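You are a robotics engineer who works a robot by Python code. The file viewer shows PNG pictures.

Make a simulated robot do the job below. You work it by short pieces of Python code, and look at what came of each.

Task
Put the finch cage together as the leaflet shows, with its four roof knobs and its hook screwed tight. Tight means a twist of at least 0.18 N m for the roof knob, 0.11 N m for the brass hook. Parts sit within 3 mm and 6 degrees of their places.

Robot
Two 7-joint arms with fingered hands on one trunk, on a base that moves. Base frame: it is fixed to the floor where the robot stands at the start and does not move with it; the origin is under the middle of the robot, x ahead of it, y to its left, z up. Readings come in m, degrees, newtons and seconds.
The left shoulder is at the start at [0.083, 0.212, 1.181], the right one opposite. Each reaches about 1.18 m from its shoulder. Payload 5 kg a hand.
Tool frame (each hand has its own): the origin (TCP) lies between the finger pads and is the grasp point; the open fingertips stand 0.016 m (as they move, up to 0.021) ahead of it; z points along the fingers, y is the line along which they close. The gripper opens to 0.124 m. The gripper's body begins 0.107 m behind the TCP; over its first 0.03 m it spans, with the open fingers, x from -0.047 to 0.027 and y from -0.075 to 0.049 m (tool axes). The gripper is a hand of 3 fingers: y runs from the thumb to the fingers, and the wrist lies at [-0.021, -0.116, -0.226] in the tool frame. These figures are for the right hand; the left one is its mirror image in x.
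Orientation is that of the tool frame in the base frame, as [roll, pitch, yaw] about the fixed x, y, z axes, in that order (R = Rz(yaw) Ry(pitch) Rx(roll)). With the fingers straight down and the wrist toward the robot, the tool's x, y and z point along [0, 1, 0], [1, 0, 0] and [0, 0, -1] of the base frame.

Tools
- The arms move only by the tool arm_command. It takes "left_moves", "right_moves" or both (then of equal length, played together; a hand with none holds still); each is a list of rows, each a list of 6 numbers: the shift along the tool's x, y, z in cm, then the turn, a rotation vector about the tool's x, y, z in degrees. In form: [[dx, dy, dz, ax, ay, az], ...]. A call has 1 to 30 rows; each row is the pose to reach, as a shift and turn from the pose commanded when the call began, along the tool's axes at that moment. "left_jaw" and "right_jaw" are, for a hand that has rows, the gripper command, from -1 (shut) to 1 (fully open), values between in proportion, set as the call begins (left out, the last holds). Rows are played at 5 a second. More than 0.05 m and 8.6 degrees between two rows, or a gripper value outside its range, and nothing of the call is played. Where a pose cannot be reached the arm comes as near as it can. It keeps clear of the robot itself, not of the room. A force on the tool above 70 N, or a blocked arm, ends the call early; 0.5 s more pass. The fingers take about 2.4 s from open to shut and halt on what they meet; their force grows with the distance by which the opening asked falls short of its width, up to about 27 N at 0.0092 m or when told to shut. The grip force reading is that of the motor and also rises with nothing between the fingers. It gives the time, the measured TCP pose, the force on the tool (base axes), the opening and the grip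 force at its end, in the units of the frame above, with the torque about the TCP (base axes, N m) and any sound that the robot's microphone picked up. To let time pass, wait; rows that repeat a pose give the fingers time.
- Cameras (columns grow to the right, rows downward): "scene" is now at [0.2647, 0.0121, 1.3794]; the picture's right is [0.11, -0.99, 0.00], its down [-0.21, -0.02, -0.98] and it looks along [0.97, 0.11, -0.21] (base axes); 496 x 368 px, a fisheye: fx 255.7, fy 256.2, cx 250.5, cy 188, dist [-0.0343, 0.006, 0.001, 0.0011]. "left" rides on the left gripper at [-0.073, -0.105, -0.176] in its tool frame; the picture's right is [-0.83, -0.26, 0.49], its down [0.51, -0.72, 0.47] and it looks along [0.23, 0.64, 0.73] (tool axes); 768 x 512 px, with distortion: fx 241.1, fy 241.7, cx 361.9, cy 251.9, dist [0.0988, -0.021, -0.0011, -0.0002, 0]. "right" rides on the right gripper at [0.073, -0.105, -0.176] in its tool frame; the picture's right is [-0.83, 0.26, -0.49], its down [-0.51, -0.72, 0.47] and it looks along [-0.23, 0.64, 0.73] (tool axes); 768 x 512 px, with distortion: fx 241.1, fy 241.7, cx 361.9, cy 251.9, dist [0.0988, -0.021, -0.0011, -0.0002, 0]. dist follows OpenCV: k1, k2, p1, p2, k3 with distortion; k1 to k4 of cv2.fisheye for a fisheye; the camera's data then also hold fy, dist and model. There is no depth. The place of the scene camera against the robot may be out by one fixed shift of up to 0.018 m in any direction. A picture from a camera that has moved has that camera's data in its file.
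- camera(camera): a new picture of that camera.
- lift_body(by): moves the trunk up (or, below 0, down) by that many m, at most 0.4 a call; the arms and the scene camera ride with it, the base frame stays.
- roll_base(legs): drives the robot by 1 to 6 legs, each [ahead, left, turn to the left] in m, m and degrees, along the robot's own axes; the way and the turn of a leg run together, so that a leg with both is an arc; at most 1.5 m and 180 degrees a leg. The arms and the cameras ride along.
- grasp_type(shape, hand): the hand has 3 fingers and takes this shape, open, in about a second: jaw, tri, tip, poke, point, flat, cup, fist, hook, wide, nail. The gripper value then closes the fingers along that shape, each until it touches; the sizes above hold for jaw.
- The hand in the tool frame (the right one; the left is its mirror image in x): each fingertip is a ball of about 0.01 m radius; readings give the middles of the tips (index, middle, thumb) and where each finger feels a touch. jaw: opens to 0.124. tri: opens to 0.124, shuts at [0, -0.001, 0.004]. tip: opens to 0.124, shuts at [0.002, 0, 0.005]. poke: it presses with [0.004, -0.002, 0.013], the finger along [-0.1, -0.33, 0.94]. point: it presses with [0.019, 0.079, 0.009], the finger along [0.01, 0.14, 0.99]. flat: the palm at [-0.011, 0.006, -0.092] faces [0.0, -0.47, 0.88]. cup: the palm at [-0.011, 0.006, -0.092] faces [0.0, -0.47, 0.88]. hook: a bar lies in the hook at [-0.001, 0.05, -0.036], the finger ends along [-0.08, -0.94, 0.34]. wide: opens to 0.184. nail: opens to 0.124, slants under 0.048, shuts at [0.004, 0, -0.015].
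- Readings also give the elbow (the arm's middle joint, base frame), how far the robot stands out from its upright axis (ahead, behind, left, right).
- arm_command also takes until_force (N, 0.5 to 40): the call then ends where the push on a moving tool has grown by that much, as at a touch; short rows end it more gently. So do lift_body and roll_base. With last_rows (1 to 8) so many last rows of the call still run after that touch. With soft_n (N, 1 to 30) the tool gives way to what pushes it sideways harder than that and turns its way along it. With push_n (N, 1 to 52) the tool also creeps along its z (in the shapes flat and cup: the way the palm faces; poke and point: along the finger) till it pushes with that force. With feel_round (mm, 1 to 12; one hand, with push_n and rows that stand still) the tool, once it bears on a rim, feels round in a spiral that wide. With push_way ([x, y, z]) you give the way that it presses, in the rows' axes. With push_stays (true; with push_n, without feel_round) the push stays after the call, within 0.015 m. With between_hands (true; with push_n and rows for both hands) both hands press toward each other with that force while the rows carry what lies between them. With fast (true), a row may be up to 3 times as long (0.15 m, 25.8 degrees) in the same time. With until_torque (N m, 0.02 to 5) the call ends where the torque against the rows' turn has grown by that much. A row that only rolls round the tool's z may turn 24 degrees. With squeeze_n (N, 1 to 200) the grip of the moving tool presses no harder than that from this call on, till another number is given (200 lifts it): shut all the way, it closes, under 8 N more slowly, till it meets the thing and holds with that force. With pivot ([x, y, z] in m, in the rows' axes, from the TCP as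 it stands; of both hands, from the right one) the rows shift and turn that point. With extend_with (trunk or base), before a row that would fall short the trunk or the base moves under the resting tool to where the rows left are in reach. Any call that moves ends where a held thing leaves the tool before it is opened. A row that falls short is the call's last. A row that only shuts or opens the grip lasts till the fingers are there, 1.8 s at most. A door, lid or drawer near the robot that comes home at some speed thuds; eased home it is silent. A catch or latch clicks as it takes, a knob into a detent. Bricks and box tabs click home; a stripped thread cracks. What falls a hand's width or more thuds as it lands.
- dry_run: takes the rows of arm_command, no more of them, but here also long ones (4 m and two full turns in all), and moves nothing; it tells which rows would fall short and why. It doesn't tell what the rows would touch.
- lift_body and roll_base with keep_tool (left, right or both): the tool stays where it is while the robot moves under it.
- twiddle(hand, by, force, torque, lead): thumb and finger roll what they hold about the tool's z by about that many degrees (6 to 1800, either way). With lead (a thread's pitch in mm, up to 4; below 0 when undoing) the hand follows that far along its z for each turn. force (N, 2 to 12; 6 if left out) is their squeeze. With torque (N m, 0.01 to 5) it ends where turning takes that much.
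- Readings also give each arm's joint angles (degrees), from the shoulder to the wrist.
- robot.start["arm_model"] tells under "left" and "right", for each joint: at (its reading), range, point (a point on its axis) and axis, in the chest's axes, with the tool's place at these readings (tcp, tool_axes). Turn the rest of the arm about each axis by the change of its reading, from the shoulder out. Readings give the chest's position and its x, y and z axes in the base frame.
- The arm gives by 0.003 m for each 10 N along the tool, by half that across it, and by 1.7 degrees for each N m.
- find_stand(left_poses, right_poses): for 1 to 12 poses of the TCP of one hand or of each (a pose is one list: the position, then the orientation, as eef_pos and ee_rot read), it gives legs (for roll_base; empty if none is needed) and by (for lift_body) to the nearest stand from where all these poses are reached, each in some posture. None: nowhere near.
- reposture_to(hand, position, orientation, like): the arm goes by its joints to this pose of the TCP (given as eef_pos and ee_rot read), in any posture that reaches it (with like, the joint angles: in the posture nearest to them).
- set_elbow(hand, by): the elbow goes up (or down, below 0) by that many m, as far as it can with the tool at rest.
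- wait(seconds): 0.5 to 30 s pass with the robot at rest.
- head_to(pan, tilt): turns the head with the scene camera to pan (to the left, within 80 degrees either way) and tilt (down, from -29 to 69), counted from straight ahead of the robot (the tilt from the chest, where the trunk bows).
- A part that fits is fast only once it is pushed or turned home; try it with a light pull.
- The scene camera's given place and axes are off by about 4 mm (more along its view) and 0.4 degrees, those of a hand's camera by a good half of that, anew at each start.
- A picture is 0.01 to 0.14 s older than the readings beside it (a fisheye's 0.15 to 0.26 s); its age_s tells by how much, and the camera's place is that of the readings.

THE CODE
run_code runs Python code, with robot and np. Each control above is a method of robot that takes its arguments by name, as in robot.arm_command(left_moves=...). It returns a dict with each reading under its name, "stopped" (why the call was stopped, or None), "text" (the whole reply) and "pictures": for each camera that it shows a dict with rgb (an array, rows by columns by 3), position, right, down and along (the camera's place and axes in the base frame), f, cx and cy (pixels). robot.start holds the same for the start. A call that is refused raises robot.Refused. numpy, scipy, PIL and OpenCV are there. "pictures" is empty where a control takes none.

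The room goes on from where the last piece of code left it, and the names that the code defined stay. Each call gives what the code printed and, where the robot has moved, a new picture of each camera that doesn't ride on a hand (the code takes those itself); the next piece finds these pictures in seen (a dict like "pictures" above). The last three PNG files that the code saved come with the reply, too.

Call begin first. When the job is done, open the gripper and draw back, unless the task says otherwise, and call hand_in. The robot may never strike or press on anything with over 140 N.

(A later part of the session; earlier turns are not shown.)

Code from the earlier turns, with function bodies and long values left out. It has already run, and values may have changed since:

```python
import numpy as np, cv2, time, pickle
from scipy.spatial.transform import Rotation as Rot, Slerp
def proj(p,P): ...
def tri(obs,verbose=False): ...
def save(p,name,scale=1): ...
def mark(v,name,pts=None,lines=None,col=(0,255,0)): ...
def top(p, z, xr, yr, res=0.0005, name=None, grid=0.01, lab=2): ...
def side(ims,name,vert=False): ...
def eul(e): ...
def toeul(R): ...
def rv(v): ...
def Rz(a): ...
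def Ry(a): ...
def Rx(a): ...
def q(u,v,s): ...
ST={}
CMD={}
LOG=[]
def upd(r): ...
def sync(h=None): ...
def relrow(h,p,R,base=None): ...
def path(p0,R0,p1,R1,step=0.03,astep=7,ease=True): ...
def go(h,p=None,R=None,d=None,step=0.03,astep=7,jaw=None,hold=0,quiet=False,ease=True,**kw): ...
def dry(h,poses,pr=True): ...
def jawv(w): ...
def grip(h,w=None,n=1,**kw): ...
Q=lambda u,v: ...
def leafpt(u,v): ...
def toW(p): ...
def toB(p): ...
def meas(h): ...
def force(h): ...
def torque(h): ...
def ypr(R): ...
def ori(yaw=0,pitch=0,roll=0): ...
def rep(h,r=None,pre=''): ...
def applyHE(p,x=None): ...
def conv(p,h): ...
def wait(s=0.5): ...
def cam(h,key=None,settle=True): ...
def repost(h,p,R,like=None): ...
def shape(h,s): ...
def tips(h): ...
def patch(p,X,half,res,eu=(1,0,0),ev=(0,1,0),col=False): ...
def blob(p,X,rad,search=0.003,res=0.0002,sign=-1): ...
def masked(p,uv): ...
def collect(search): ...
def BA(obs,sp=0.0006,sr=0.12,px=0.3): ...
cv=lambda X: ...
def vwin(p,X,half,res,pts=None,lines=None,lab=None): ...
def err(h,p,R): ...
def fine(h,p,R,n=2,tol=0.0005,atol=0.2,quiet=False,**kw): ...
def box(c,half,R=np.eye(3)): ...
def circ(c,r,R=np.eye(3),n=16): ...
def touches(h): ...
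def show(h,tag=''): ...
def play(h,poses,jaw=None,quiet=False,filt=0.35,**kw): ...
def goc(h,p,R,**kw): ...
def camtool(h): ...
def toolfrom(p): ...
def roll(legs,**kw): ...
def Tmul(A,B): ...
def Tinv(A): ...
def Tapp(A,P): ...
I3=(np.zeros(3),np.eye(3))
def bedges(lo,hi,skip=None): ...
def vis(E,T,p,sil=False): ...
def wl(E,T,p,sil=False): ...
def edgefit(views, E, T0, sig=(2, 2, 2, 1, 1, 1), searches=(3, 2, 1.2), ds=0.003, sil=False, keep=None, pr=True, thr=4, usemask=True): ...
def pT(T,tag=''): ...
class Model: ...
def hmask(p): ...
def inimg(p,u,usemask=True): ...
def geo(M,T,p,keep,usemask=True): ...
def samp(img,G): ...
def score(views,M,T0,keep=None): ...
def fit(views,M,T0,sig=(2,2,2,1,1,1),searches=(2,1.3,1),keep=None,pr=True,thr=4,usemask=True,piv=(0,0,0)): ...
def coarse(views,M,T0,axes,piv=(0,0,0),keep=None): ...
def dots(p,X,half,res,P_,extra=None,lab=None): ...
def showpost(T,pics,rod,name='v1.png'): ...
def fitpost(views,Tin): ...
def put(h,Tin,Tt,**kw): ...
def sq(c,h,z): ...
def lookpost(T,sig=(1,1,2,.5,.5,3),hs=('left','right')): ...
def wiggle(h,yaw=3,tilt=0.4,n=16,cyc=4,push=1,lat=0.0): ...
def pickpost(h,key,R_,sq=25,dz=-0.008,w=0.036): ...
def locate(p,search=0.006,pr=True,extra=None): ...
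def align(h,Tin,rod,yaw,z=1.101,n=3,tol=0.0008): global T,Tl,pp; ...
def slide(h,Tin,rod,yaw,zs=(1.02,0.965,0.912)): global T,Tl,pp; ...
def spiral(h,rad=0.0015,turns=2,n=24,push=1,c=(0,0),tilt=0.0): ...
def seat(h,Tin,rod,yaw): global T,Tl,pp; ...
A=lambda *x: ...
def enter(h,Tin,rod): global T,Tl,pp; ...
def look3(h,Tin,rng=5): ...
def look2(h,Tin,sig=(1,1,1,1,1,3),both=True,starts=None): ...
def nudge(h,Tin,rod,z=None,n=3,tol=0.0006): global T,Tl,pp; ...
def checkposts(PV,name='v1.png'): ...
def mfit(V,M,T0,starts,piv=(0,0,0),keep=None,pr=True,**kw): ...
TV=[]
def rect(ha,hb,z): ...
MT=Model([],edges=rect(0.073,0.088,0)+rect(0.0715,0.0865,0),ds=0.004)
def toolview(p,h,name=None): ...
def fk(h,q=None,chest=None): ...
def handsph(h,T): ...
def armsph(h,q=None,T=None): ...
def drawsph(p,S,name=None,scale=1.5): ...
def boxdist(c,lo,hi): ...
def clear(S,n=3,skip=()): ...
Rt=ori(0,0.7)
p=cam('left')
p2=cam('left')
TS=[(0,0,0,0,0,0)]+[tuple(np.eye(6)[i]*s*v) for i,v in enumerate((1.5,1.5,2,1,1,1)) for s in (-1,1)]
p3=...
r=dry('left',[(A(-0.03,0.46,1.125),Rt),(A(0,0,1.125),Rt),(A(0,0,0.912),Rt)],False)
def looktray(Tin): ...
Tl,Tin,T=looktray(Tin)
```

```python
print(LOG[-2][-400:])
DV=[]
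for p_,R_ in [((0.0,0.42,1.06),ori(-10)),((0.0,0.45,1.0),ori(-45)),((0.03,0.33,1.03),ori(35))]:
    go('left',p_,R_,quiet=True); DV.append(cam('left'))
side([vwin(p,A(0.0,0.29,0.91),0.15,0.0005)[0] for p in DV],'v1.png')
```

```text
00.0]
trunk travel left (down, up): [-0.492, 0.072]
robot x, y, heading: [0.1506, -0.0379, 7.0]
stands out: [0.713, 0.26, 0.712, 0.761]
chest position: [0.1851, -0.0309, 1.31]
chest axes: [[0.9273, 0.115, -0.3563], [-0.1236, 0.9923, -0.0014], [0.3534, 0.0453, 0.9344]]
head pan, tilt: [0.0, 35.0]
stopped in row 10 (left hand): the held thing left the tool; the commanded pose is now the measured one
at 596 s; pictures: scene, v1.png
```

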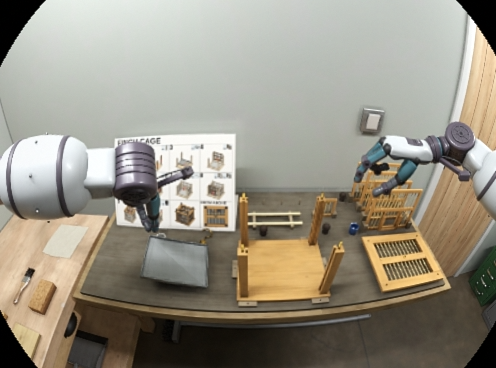

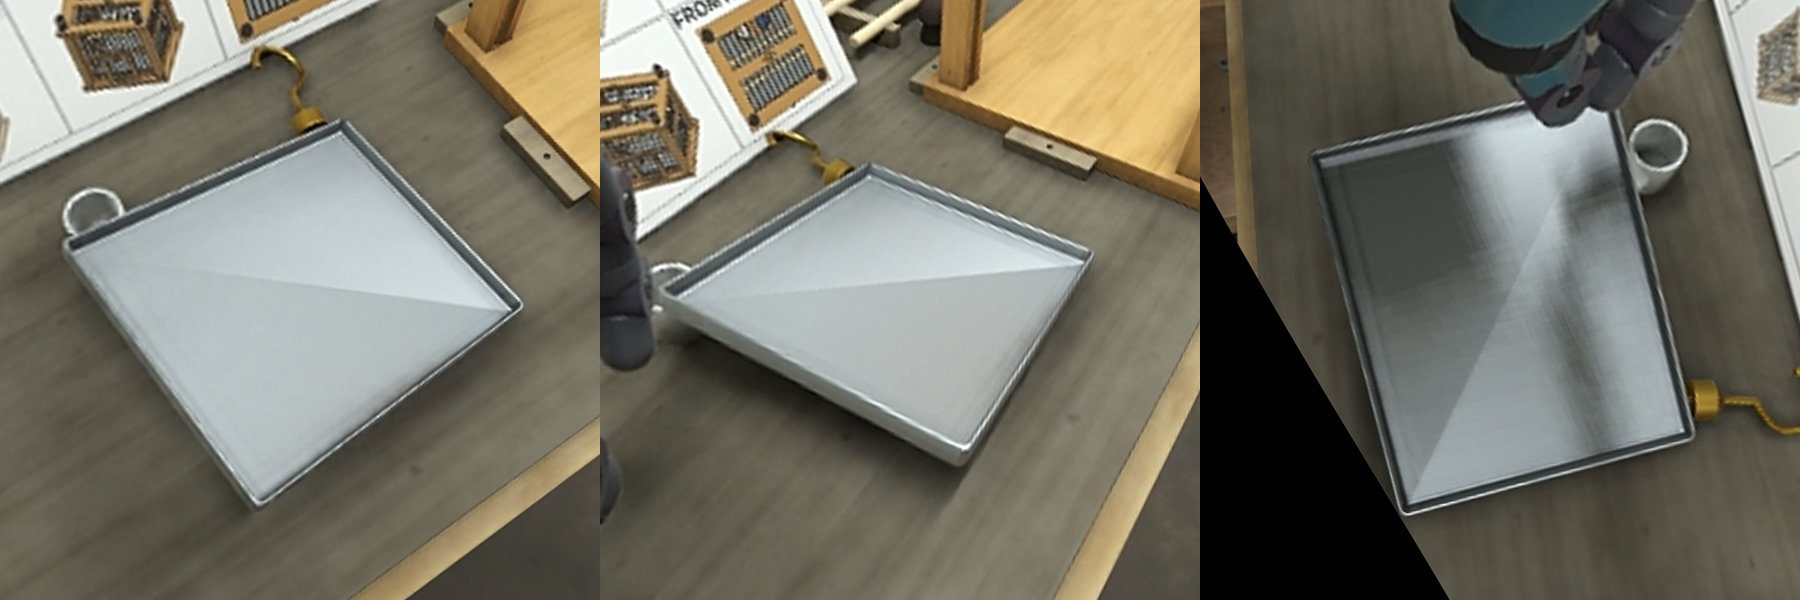

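```python
VW=[vwin(p,A(0.0,0.29,0.91),0.15,0.0005)[1] for p in DV]
cs={'BL':[(65,241),(665-600,291),(1614-1200,80)],'BR':[(345,119),(869-600,164),(1693-1200,437)],'FR':[(522,305),(1093-600,250),(1404-1200,514)],'FL':[(254,505),(968-600,450),(1311-1200,153)]}
C={}
for k,v in cs.items():
    ob=list(zip(VW,v)); 
    if k=='BL': ob=ob[:2]
    C[k]=tri(ob,True)
Pm=np.array([[0.073,0.088,0],[0.073,-0.088,0],[-0.073,-0.088,0],[-0.073,0.088,0]]); Pw=np.array([C[k] for k in ('BL','BR','FR','FL')])
Rr=Rot.align_vectors(Pw-Pw.mean(0),Pm)[0].as_matrix(); Tt=(Pw.mean(0),Rr); pT(Tt)
Tt=mfit([(p,I3) for p in DV],MT,Tt,TS,sig=(2,2,2,1,1,1)); pT(Tt); print(Tapp(Tt,Pm))
side([dots(p,A(0.0,0.29,0.91),0.15,0.0005,MT.pts(Tt,p)) for p in DV],'v1.png')
side([vwin(DV[1],Tapp(Tt,(-0.073,0.088,-0.004)),0.02,0.0001)[0],vwin(DV[0],Tapp(Tt,(-0.073,0.088,-0.004)),0.02,0.0001)[0],vwin(DV[1],Tapp(Tt,(0.073,-0.088,-0.004)),0.02,0.0001)[0]],'v2.png')
```

```text
[0.0668 0.3717 0.9507] [[2.5, 1.9], [-3.0, -1.4]]
[0.0799 0.2079 0.9056] [[-2.7, 1.9], [0.4, -1.7], [-0.3, 2.2]]
[-0.0621  0.196   0.9029] [[-1.4, -0.3], [-1.9, -0.1], [-2.9, 2.3]]
[-0.0775  0.3619  0.9503] [[1.5, 1.2], [-6.3, -1.5], [-3.1, 1.5]]
 [  1.8 284.4 927.4] [15.62 -0.68  4.58]
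score 27.91 fit n [(317, 318), (306, 308), (257, 266)] med px 0.31 d [0.   0.06 0.15] [ 0.04 -0.06  0.01]
 [  1.1 285.8 929.3] [16.07 -1.26  4.87]
[[ 0.0661  0.3762  0.9552]
 [ 0.0815  0.2078  0.9065]
 [-0.0639  0.1954  0.9033]
 [-0.0793  0.3638  0.952 ]]
at 596 s; pictures: v1.png, v2.png
```

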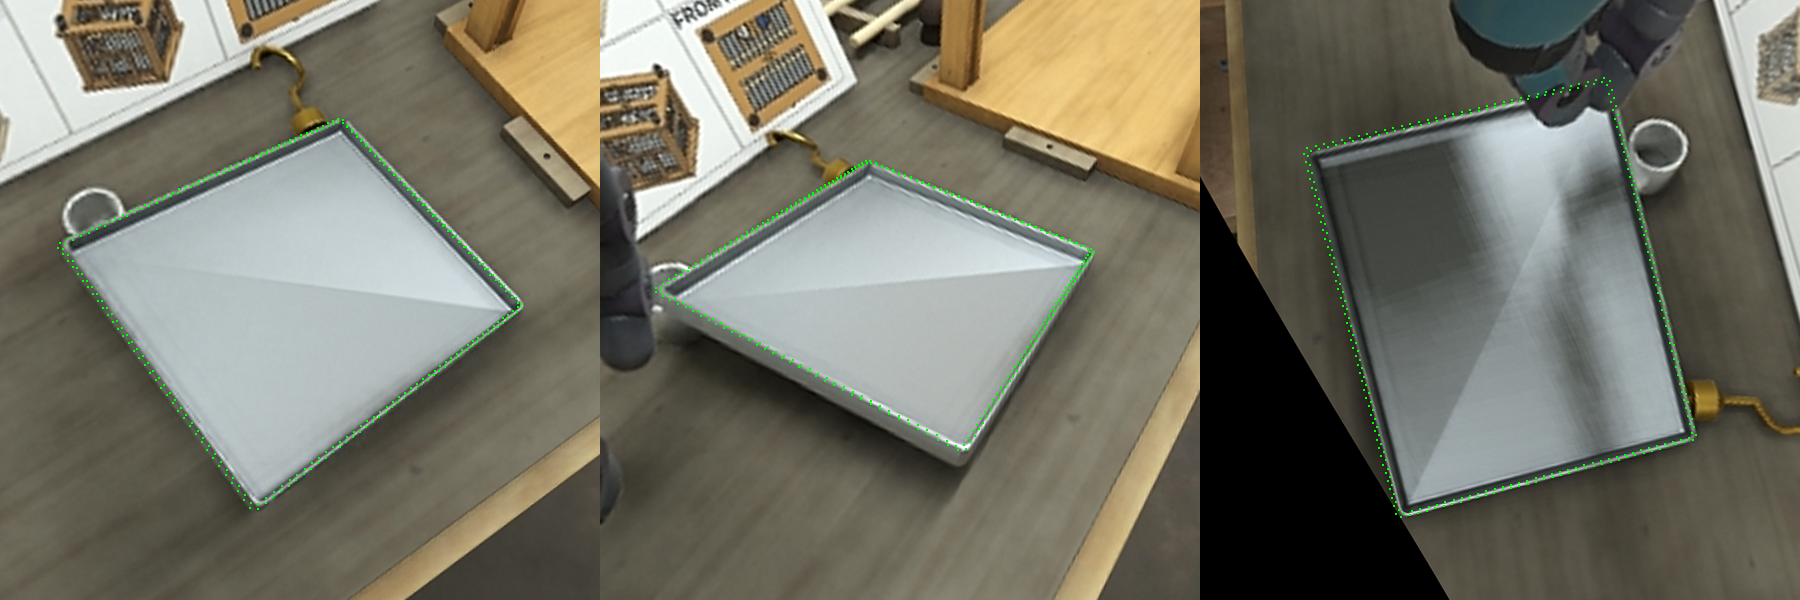

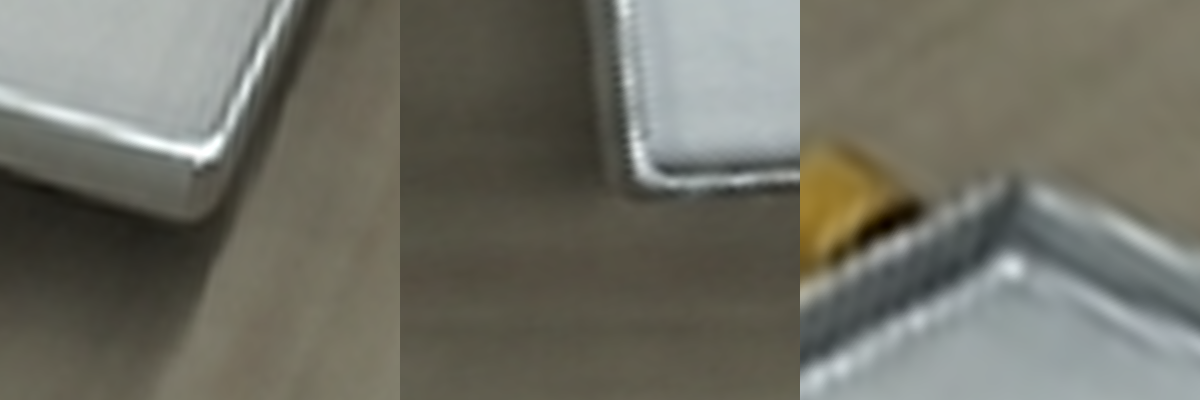

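```python
def traymodel(ha,hb,H,t=0.0015):
    B=[((-ha,-hb,-H),(ha,hb,-H+t)),((-ha,-hb,-H),(-ha+t,hb,0)),((ha-t,-hb,-H),(ha,hb,0)),((-ha,-hb,-H),(ha,-hb+t,0)),((-ha,hb-t,-H),(ha,hb,0))]
    return Model(B,edges=rect(ha,hb,0)+rect(ha-t,hb-t,0)+rect(ha,hb,-H)+rect(ha-t-1e-4,hb-t-1e-4,-H+t+1e-4),ds=0.005,auto=False)
res=[]
for ha in (0.0715,0.072,0.0725,0.073):
    for H in (0.008,0.009,0.010,0.012):
        M=traymodel(ha,ha+0.015,H)
        V1=[(p,I3) for p in DV]; V2=[(p,I3) for p in TV]
        T1=fit(V1,M,(Pw.mean(0),Rr),sig=(2,2,2,1,1,1),pr=False); T2=fit(V2,M,(A(-0.0325,0.4738,0.901+(0.073-ha)*2),np.eye(3)),sig=(2,2,3,.05,.05,1),pr=False)
        print(ha,H,round(score(V1,M,T1),1),round(score(V2,M,T2),1),np.round(T1[0],4),np.round(T2[0],4))
```

```text
0.0715 0.008 26.0 29.1 [0.0011 0.285  0.9282] [-0.0327  0.4741  0.9019]
0.0715 0.009 26.1 29.3 [0.0011 0.285  0.9286] [-0.0327  0.4744  0.9025]
0.0715 0.01 26.8 28.6 [0.0009 0.285  0.9293] [-0.0327  0.4744  0.9032]
0.0715 0.012 25.5 27.9 [0.0009 0.2848 0.9296] [-0.0327  0.4738  0.9046]
0.072 0.008 27.4 28.5 [0.0013 0.2851 0.9277] [-0.0324  0.4743  0.9012]
0.072 0.009 28.0 28.9 [0.0014 0.285  0.9282] [-0.0323  0.4744  0.9015]
0.072 0.01 27.9 28.2 [0.0014 0.2849 0.9287] [-0.0324  0.4745  0.9025]
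0.072 0.012 27.3 28.9 [0.0013 0.2851 0.9296] [-0.0326  0.4743  0.9041]
0.0725 0.008 26.4 31.8 [0.0016 0.2843 0.9267] [-0.0329  0.4745  0.9008]
0.0725 0.009 27.4 31.8 [0.0018 0.2843 0.9273] [-0.0329  0.4744  0.9012]
0.0725 0.01 28.0 31.0 [0.0019 0.2843 0.928 ] [-0.0329  0.4741  0.9021]
0.0725 0.012 26.0 32.0 [0.0019 0.2844 0.9288] [-0.0329  0.4741  0.903 ]
0.073 0.008 26.4 30.5 [0.0016 0.2843 0.9268] [-0.0325  0.474   0.9005]
0.073 0.009 26.9 30.5 [0.0018 0.2843 0.9272] [-0.0325  0.474   0.9007]
0.073 0.01 27.0 30.8 [0.0018 0.2843 0.9278] [-0.0324  0.474   0.9013]
0.073 0.012 25.3 30.9 [0.0015 0.2846 0.9284] [-0.0324  0.4737  0.9013]
at 596 s; pictures: none, as the robot has not moved
```

```python
MT=traymodel(0.0725,0.0875,0.0095)
Tt=fit([(p,I3) for p in DV],MT,(Pw.mean(0),Rr),sig=(2,2,2,1,1,1)); pT(Tt)
cupW=tri([(VW[0],(92,213)),(VW[2],(1659-1200,147))],True)
G=lambda dz:Tmul(Tt,(A(-0.0007,-0.002,dz),ori(0,0.4)))
go('left',(0.0,0.30,1.03),G(0)[1],quiet=True,jaw=0.75)
print(clear(handsph('left',G(-0.0085))))
goc('left',*G(0.02)); print(Tapp(Tinv(Tt),tips('left')))
p=cam('left'); Tl=toolfrom(p)
T2=fit([(p,I3)],MT,Tt,sig=(1,1,.5,.3,.3,.5)); pT(T2); print(Tapp(Tinv(T2),Tapp(Tl,ST['left_fingertips'])))
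dots(p,Tt[0],0.13,0.0003,MT.pts(T2,p),list(tips('left'))).save('v1.png')
```

```text
fit n [(378, 378), (365, 369), (307, 320)] med px 0.29 d [ 0.12 -0.04  0.25] [ 0.06 -0.37  0.34]
 [  1.9 284.3 927.6] [15.67 -1.12  4.81]
[0.0943 0.3543 0.921 ] [[0.2, 0.2], [0.2, -0.2]]
[(0.026, 8, 'postFL'), (0.035, 8, 'rodFL'), (0.058, 9, 'postFL')]
L t=600 p=[-0.0001  0.2759  0.9471] o=[15.8 -1.3  4.8] F=[-0.6  0.4  1. ] T=[ 0.02 -0.02 -0.01] w=0.1604 g=0.0 elb=[-0.24  0.62  1.33]
[[ 0.0852 -0.0119  0.0294]
 [ 0.0876  0.0136  0.0297]
 [-0.0937 -0.003   0.0295]]
fit n [(235, 273)] med px 0.23 d [-0.31  0.31  0.6 ] [-0.03  0.12  0.04]
 [  1.6 284.4 928.3] [15.65 -1.02  4.88]
[[ 0.0874 -0.0113  0.0282]
 [ 0.0899  0.0142  0.0284]
 [-0.0914 -0.002   0.028 ]]
at 600 s; pictures: scene, v1.png
```

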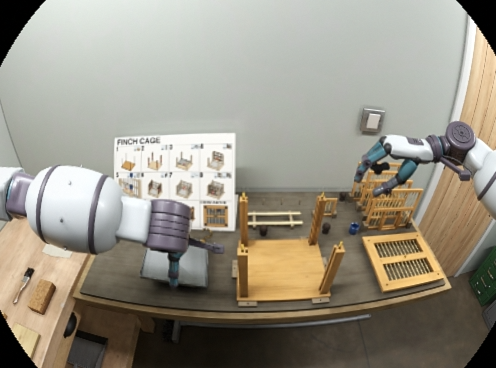

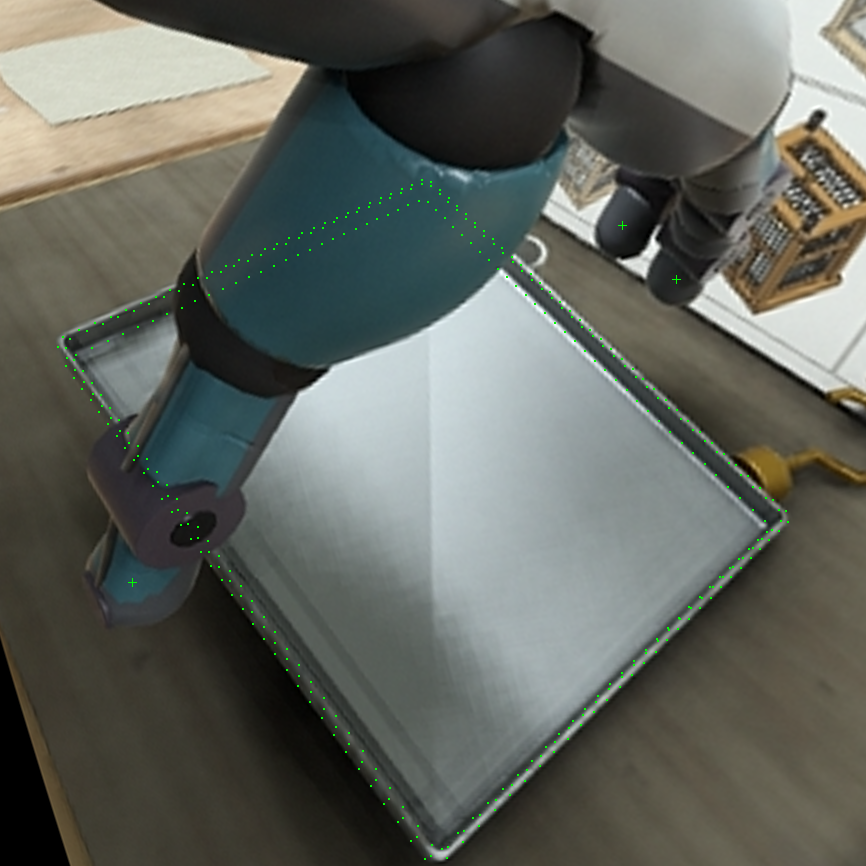

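```python
Tt=T2; CMD['left']=Tl
G=lambda dz:Tmul(Tt,(A(0.0003,-0.002,dz),ori(0,0.4)))
r=go('left',*G(-0.008),step=0.003,until_force=3,filt=0,ease=False)
assert not r['stopped']
play('left',[CMD['left']]*2,jaw=0.64,quiet=True)
r=play('left',[CMD['left']]*2,jaw=-1,squeeze_n=12); print(ST['left_fingertips'])
p=cam('left'); Tl=toolfrom(p); Tin=mfit([(p,Tl)],MT,Tmul(Tinv(Tl),Tt),TS,sig=(2,2,1,1,1,1)); pT(Tin,'in hand')
r=go('left',d=(0,0,0.008),step=0.002,filt=0,hold=2)
p2=cam('left'); Tl=toolfrom(p2); Tin=mfit([(p2,Tl)],MT,Tin,TS,sig=(2,2,1,1,1,1)); pT(Tin,'in hand')
side([dots(q_,Tt[0],0.13,0.0004,MT.pts(Tmul(toolfrom(q_),Tin),q_)) for q_ in (p,p2)],'v1.png')
```

```text
L t=603 p=[0.0019 0.2858 0.9182] o=[15.8 -1.3  4.8] F=[-0.   0.7  0.5] T=[0.   0.01 0.02] w=0.1604 g=0.1 elb=[-0.24  0.62  1.32]
L t=605 p=[0.0011 0.2856 0.9193] o=[15.6 -1.4  4.7] F=[0.2 0.2 0.6] T=[-0.01 -0.04 -0.03] w=0.1448 g=12.2 elb=[-0.24  0.62  1.32] |left_mean force: [0.38, -0.09, 0.81] |left_touch: [[-0.0093, 0.0731, -0.0097], [0.0155, 0.0723, -0.0002], [0.0006, -0.0748, -0.0093]]
[[-0.0092, 0.0809, -0.0028], [0.0148, 0.0797, 0.0002], [0.0005, -0.0829, -0.0033]]
score 7.91 fit n [(241, 273)] med px 0.22 d [-0.02  0.   -0.  ] [ 0.02 -0.01 -0.01]
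in hand [ 1.  -1.1 -8.8] [179.29  -1.87  90.04]
L t=607 p=[0.0012 0.2864 0.9268] o=[15.8 -1.3  4.8] F=[-0.2  0.4 -0.6] T=[-0.02  0.   -0.02] w=0.1433 g=11.8 elb=[-0.24  0.62  1.32] |left_mean force: [0.11, -0.08, -0.77] |left_touch: [[-0.0087, 0.0724, -0.0088], [0.0143, 0.0731, 0.0001], [0.0, -0.0744, -0.0087]]
score 7.75 fit n [(243, 271)] med px 0.24 d [ 0.02 -0.01 -0.04] [ 0.09 -0.11  0.01]
in hand [ 0.8 -1.  -8.6] [-180.     -2.09   90.08]
at 608 s; pictures: scene, v1.png
```

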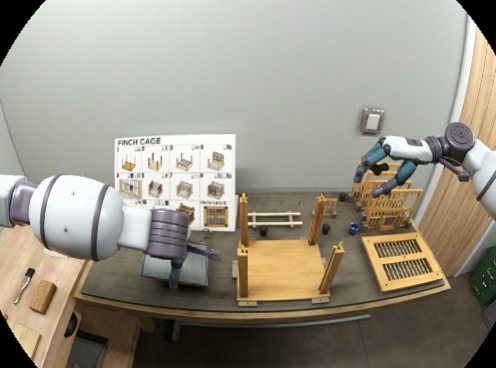

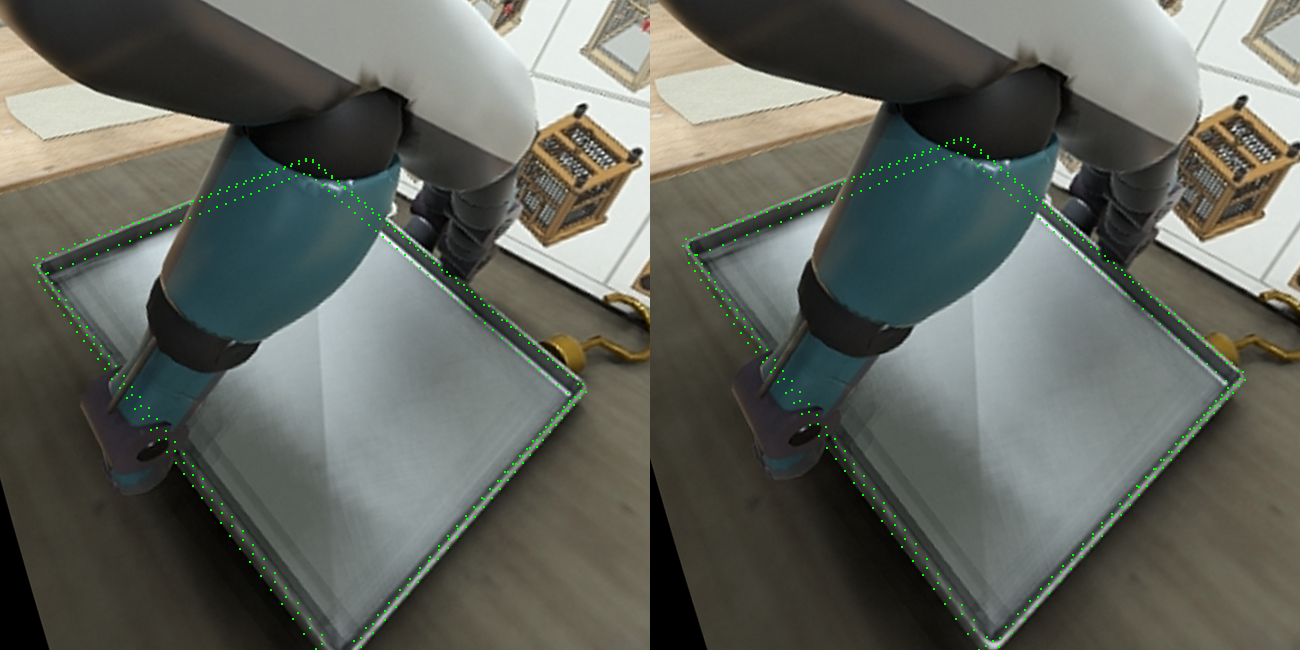

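```python
CMD['left']=Tl
go('left',(-0.005,0.285,0.95),ori(0,0.4),step=0.006,astep=2.5)
def inhand(Tin,M=None):
    p=cam('left'); Tl=toolfrom(p); Tin=mfit([(p,Tl)],MT,Tin,TS,sig=(1,1,1,2,2,1),pr=False); pT(Tin,'t=%.1f'%ST['time']); return Tin
Tin=inhand(Tin)
go('left',(-0.02,0.42,0.95),step=0.02); Tin=inhand(Tin)
go('left',(-0.02,0.33,0.95),step=0.02); Tin=inhand(Tin)
wait(3); rep('left'); Tin=inhand(Tin); print(ST['left_touch'],ST['left_fingertips'])
```

```text
L t=610 p=[-0.0057  0.2855  0.9502] o=[ 0.  -0.5 -0.1] F=[ 0.   0.1 -1.2] T=[0.02 0.01 0.  ] w=0.1433 g=11.4 elb=[-0.31  0.68  1.32] |left_touch: [[-0.0095, 0.0737, -0.0083], [0.0148, 0.0732, -0.0009], [0.0, -0.0735, -0.0091]]
t=610.5 [ 1.1 -0.9 -8.5] [-179.55   -1.63   90.21]
L t=613 p=[-0.0213  0.4199  0.9504] o=[ 0.  -0.5 -0.1] F=[ 0.4  0.8 -1.3] T=[ 0.01 -0.01  0.01] w=0.1433 g=12.2 elb=[-0.43  0.74  1.31] |left_touch: [[-0.0092, 0.073, -0.008], [0.0149, 0.0736, -0.0015], [0.0006, -0.0745, -0.0087]]
t=613.3 [ 1.  -0.8 -8.3] [-179.79   -1.8    90.05]
L t=615 p=[-0.0211  0.3292  0.948 ] o=[ 0.1 -0.5 -0. ] F=[-0.3  0.7 -0.2] T=[-0.05  0.03 -0.02] w=0.1433 g=11.3 elb=[-0.35  0.71  1.32] |left_touch: [[-0.0085, 0.072, -0.0079], [0.0157, 0.0734, -0.0005], [-0.0002, -0.0746, -0.0089]]
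t=615.7 [ 1.  -0.7 -8.2] [-178.6    -1.2    89.61]
L t=619 p=[-0.021   0.3293  0.9481] o=[-0.  -0.5 -0. ] F=[ 0.  -0.6 -1. ] T=[-0.    0.04  0.  ] w=0.1433 g=12.0 elb=[-0.35  0.71  1.32]
t=619.2 [ 1.1 -1.9 -7.4] [-178.76   -1.2    90.01]
[[-0.009, 0.0723, -0.0071], [0.0156, 0.0722, -0.0001], [-0.0002, -0.0756, -0.0102]] [[-0.0086, 0.0799, -0.0016], [0.0144, 0.0787, 0.0007], [-0.0002, -0.0838, -0.0046]]
at 619 s; pictures: scene
```

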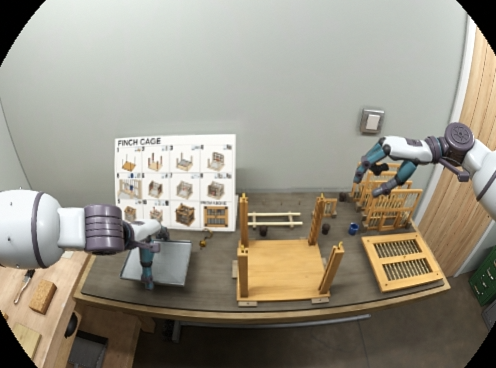

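```python
r=go('left',(-0.01,0.29,1.125),step=0.022,quiet=True); assert not r['stopped']
r=go('left',(0.0,-0.001,1.125),step=0.025); assert not r['stopped']
Tl,Tin,T=looktray(Tin)
```

```text
L t=625 p=[ 0.0002 -0.0007  1.1248] o=[-0.  -0.5 -0. ] F=[-0.9 -0.4 -0.6] T=[-0.04  0.02  0.03] w=0.1423 g=11.8 elb=[-0.15  0.45  1.44] |left_touch: [[-0.0096, 0.0731, -0.0075], [0.0147, 0.0733, -0.0002], [-0.0002, -0.0737, -0.0083]]
loc left [('s4', 0.1), ('s5', 0.0), ('s6', 0.1), ('h1', 0.0)] [ 0.7 -0.  -0. ] [-0.03  0.06 -0.08]
loc right [('s2', 0.5), ('s3', 0.5), ('s4', 0.1), ('s5', 0.0), ('s6', 0.1)] [-0.2  0.4 -0.4] [-0.11 -0.06 -0.08]
score 13.00 fit n [(238, 271), (273, 332)] med px 0.32 d [ 0.03  0.03 -0.16] [-0.11  0.05  0.01]
tray [  -0.6    0.1 1132.4] [0.96 0.58 0.15]
 [ 0.7 -0.8 -7.1] [-179.09   -1.04   89.89]
[(0.142, 7, 'rodBL'), (0.15, 11, 'rodFR'), (0.151, 11, 'rodFL')]
at 626 s; pictures: scene, v1.png
```

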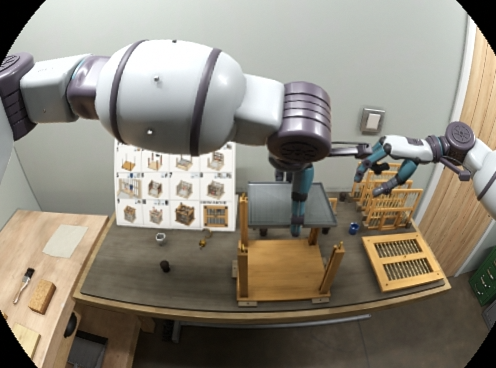

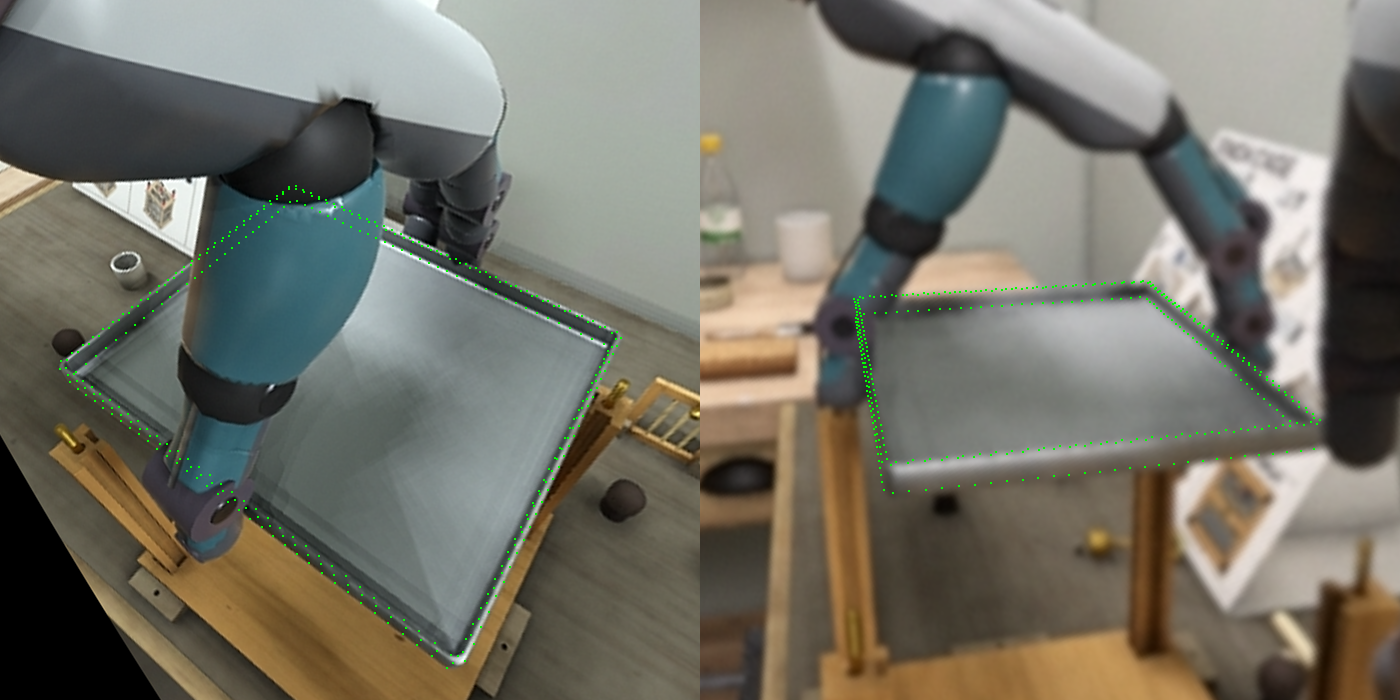

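```python
CC=A(-0.0004,-0.0003)
for z in (1.05,0.975,0.935):
    CMD['left']=Tl
    r=put('left',Tin,(A(*CC,z),np.eye(3)),step=0.005,until_force=3,filt=0,ease=False)
    Tl,Tin,T=looktray(Tin)
    if r['stopped'] or clear(armsph('left',T=Tl))[0][0]<0.004: break
```

```text
L t=630 p=[ 0.0006 -0.0008  1.0426] o=[-1.  -1.   0.1] F=[ 0.1  0.6 -1.4] T=[ 0.01 -0.02 -0.03] w=0.1439 g=12.2 elb=[-0.14  0.45  1.39] |left_touch: [[-0.0088, 0.0735, -0.0095], [0.0148, 0.0741, -0.0005], [0.0012, -0.0735, -0.0076]]
loc left [('s4', 0.1), ('s5', 0.0), ('s6', 0.0), ('h1', 0.0)] [-0.4  1.2  0.3] [ 0.   -0.01  0.11]
loc right [('s2', 0.2), ('s4', 0.1), ('s5', 0.1), ('s6', 0.1)] [-0.1  0.7 -0.5] [-0.06 -0.06 -0.07]
score 12.99 fit n [(227, 272), (317, 376)] med px 0.36 d [ 0.04  0.   -0.06] [-0.02 -0.03 -0.02]
tray [   0.9    0.1 1050.2] [ 1.26 -1.02  0.01]
 [ 1.1  0.5 -6.3] [-177.83    0.04   90.07]
[(0.083, 7, 'rodBL'), (0.089, 7, 'postBL'), (0.092, 3, 'rodFL')]
L t=634 p=[-0.0001 -0.0012  0.9677] o=[-2.  -0.4  0.1] F=[-0.3  0.  -1.8] T=[-0.01  0.01  0.01] w=0.1434 g=12.0 elb=[-0.13  0.44  1.35] |left_touch: [[-0.0094, 0.0739, -0.0081], [0.0144, 0.0748, 0.0001], [-0.0001, -0.0729, -0.0067]]
loc left [('s4', 0.2), ('s6', 0.0), ('h1', 0.1)] [ 0.1  1.2 -0.3] [-0.01  0.1   0.  ]
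loc right [('s2', 0.1), ('s4', 0.1), ('s5', 0.0), ('s6', 0.1)] [ 0.1  0.2 -1.1] [-0.11 -0.02 -0.06]
score 12.55 fit n [(225, 272), (333, 377)] med px 0.32 d [-0.02  0.01 -0.01] [0.   0.01 0.02]
tray [  0.8  -0.9 975.2] [-0.28  0.12 -0.04]
 [ 0.8  1.6 -6.7] [-178.3    -0.54   90.12]
[(0.045, 3, 'rodFL'), (0.046, 3, 'postFL'), (0.051, 1, 'rodFL')]
L t=637 p=[-0.0023 -0.002   0.9268] o=[-1.9 -0.4  0.2] F=[-0.1  0.3 -1.3] T=[ 0.01 -0.01 -0.01] w=0.1433 g=12.2 elb=[-0.12  0.44  1.32] |left_touch: [[-0.0096, 0.0728, -0.0085], [0.0149, 0.0728, -0.0002], [-0.0001, -0.0736, -0.0076]]
loc left [('s2', 0.3), ('s3', 0.4), ('s4', 0.1), ('s6', 0.2), ('h1', 0.1)] [ 0.   0.8 -0.6] [-0.05  0.07  0.01]
loc right [('s2', 0.2), ('s4', 0.1), ('s5', 0.0), ('s6', 0.1)] [ 0.1  0.2 -1. ] [-0.13 -0.02 -0.05]
score 12.06 fit n [(233, 273), (305, 377)] med px 0.26 d [-0.04  0.01  0.  ] [ 0.01 -0.03  0.02]
tray [ -2.3  -0.4 934.5] [-0.33 -0.12  0.32]
 [ 0.6 -0.2 -6.8] [-178.33   -0.25   89.72]
[(0.026, 8, 'rodFR'), (0.032, 3, 'postFL'), (0.033, 8, 'postFR')]
at 637 s; pictures: scene, v1.png
```

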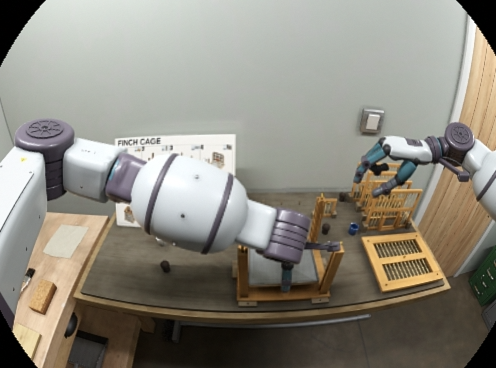

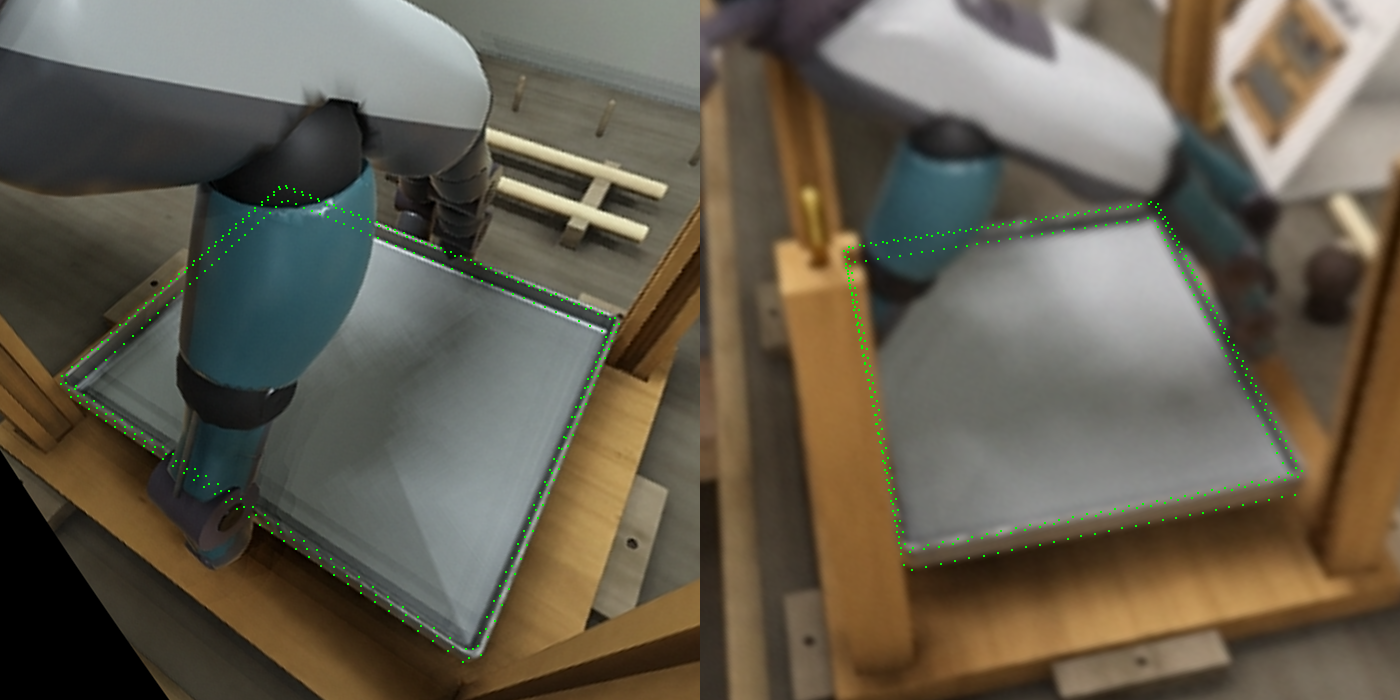

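```python
CMD['left']=Tl
go('left',d=(*(CC-T[0][:2]),-0.006),filt=0,quiet=True)
r=go('left',d=(0,0,-0.014),step=0.0015,until_force=2.5,filt=0,ease=False)
Tl,Tin,T=looktray(Tin)
if np.abs(T[0][:2]-CC).max()>0.0008:
    CMD['left']=Tl; go('left',d=(*(CC-T[0][:2]),0.0007),filt=0,hold=1,quiet=True); Tl,Tin,T=looktray(Tin)
play('left',[CMD['left']]*3,jaw=-1,squeeze_n=1)
play('left',[CMD['left']]*3,jaw=0.66)
go('left',d=(0,0,0.03),step=0.006)
V=[(locate(cam('left')),I3),(locate(cam('right',None,False)),I3)]
T=mfit(V,MT,(A(*CC,0.9135),np.eye(3)),TS,sig=(2,2,1,.2,.2,1)); pT(T,'tray')
side([dots(q_,T[0],0.14,0.0004,MT.pts(T,q_)) for q_,_ in V],'v1.png')
```

```text
L t=640 p=[-0.0003 -0.0013  0.9163] o=[-1.9 -0.7  0.1] F=[-0.1  0.1  0. ] T=[ 0.01 -0.08 -0.01] w=0.1427 g=12.2 elb=[-0.12  0.43  1.31] STOP:stopped in row 6 (left hand): the force on the tool changed by as much as was asked; the commanded pose now lies on the row's line, as far along as the tool got |left_touch: [[-0.0098, 0.0732, -0.0091], [0.0167, 0.0746, 0.0015], [0.0006, -0.0737, -0.009]] |stopped in row 6 (left hand): the force on the tool changed by as much as was asked; the commanded pose now lies on the row's line, as far along as the tool got
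loc left [('s2', 0.1), ('s3', 0.2), ('s4', 0.1), ('s6', 0.1)] [-0.3  1.4 -0.8] [-0.08 -0.09  0.02]
loc right [('s2', 0.2), ('s4', 0.1), ('s5', 0.0), ('s6', 0.1)] [ 0.2  0.2 -1.2] [-0.11 -0.02 -0.07]
score 12.73 fit n [(227, 276), (305, 377)] med px 0.28 d [-0.01  0.01  0.04] [ 0.02 -0.01 -0.01]
tray [ -0.8  -0.4 922.9] [-0.24 -0.61 -0.03]
 [ 1.1 -0.4 -6.2] [-178.45   -0.07   90.14]
[(0.02, 8, 'rodFR'), (0.022, 8, 'postFR'), (0.028, 12, 'rodFL')]
L t=641 p=[-0.0004 -0.0014  0.9164] o=[-1.9 -0.3 -0. ] F=[-0.6  0.3  1. ] T=[ 0.04 -0.11 -0.01] w=0.1441 g=0.9 elb=[-0.12  0.43  1.31] |left_mean force: [0.0, -0.08, -0.07] |left_touch: [[-0.0095, 0.0727, -0.0083], [0.0204, 0.0813, 0.0064], [0.0003, -0.0752, -0.0107]]
L t=642 p=[-0.0004 -0.0014  0.9162] o=[-1.9 -0.1  0.2] F=[0.1 0.8 0.1] T=[ 0.01 -0.02  0.04] w=0.1529 g=0.1 elb=[-0.12  0.43  1.31] |left_mean force: [-0.03, 0.08, 0.18]
L t=644 p=[-0.     -0.0004  0.9459] o=[-1.9 -0.1  0.2] F=[ 0.3 -0.   0.5] T=[0.04 0.   0.  ] w=0.1529 g=0.0 elb=[-0.13  0.44  1.33]
loc left [('s2', 0.0), ('s3', 0.5), ('s4', 0.1), ('s6', 0.1), ('h1', 0.1)] [-0.1  1.6  0. ] [-0.05  0.07 -0.05]
loc right [('s2', 0.1), ('s3', 0.3), ('s4', 0.2), ('s5', 0.0), ('s6', 0.1)] [-0. -0. -1.] [-0.17  0.   -0.06]
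score 13.06 fit n [(248, 293), (339, 377)] med px 0.29 d [ 0.01 -0.02 -0.14] [ 0.1  -0.02  0.03]
tray [ -0.3  -0.9 913.9] [0.7  0.51 0.14]
at 645 s; pictures: scene, v1.png
```

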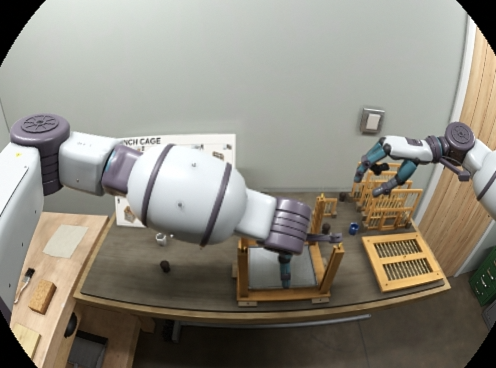

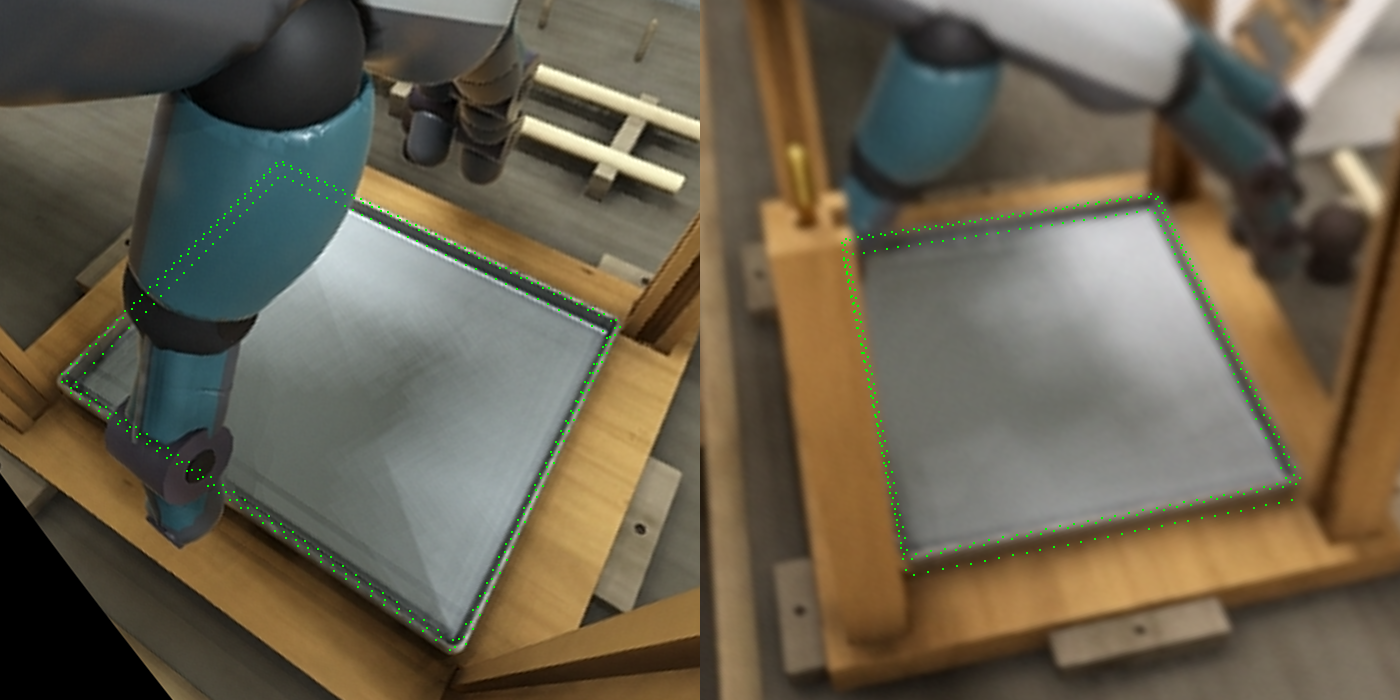

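```python
go('left',(0,0,1.13),ori(0),step=0.02,quiet=True)
go('right',(0.0,-0.3,1.2),ori(60,30),quiet=True)
shape('left','tip'); grip('left',0.03,n=2,quiet=True)
PV=[]
for p_,R_ in [((0.08,0.08,1.13),ori(0)),((0.06,0.06,1.13),ori(-50))]:
    go('left',p_,R_,quiet=True); PV.append(locate(cam('left')))
V=[(p,I3) for p in PV]
T=mfit(V,MT,(A(*CC,0.9135),np.eye(3)),TS,sig=(2,2,2,.1,.1,1)); pT(T,'tray')
side([top(p,T[0][2],(-0.11,0.11),(-0.125,0.125),0.0004) for p in PV],'v1.png')
go('left',(0.10,0.36,1.12),ori(-20),quiet=True)
go('left',(0.08,0.36,1.02),ori(-20),quiet=True); p=cam('left','hk1'); save(p,'v2.png',1.5)
```

```text
L t=650 p=[-0.0005 -0.0011  1.1289] o=[0.  0.2 0.1] F=[ 1.2  0.5 -0.1] T=[ 0.03  0.03 -0.03] w=0.1117 g=0.1 elb=[-0.15  0.45  1.44]
loc left [('s1', 0.1), ('s2', 0.2), ('s3', 0.1), ('s4', 0.1)] [ 0.  -0.2 -0.1] [0.03 0.04 0.02]
loc left [('s1', 0.3), ('s2', 0.1), ('s3', 0.4), ('s4', 0.0), ('s5', 1.8), ('s6', 0.2), ('h1', 0.1), ('h3', 0.1)] [ 1.1 -0.1  0.4] [-0.12 -0.01 -0.05]
score 20.39 fit n [(352, 376), (405, 405)] med px 0.24 d [-0.01  0.03 -0.03] [-0.05 -0.04  0.01]
tray [ -2.2   0.7 914.5] [-0.21 -0.11  0.17]
at 664 s; pictures: scene, v1.png, v2.png
```

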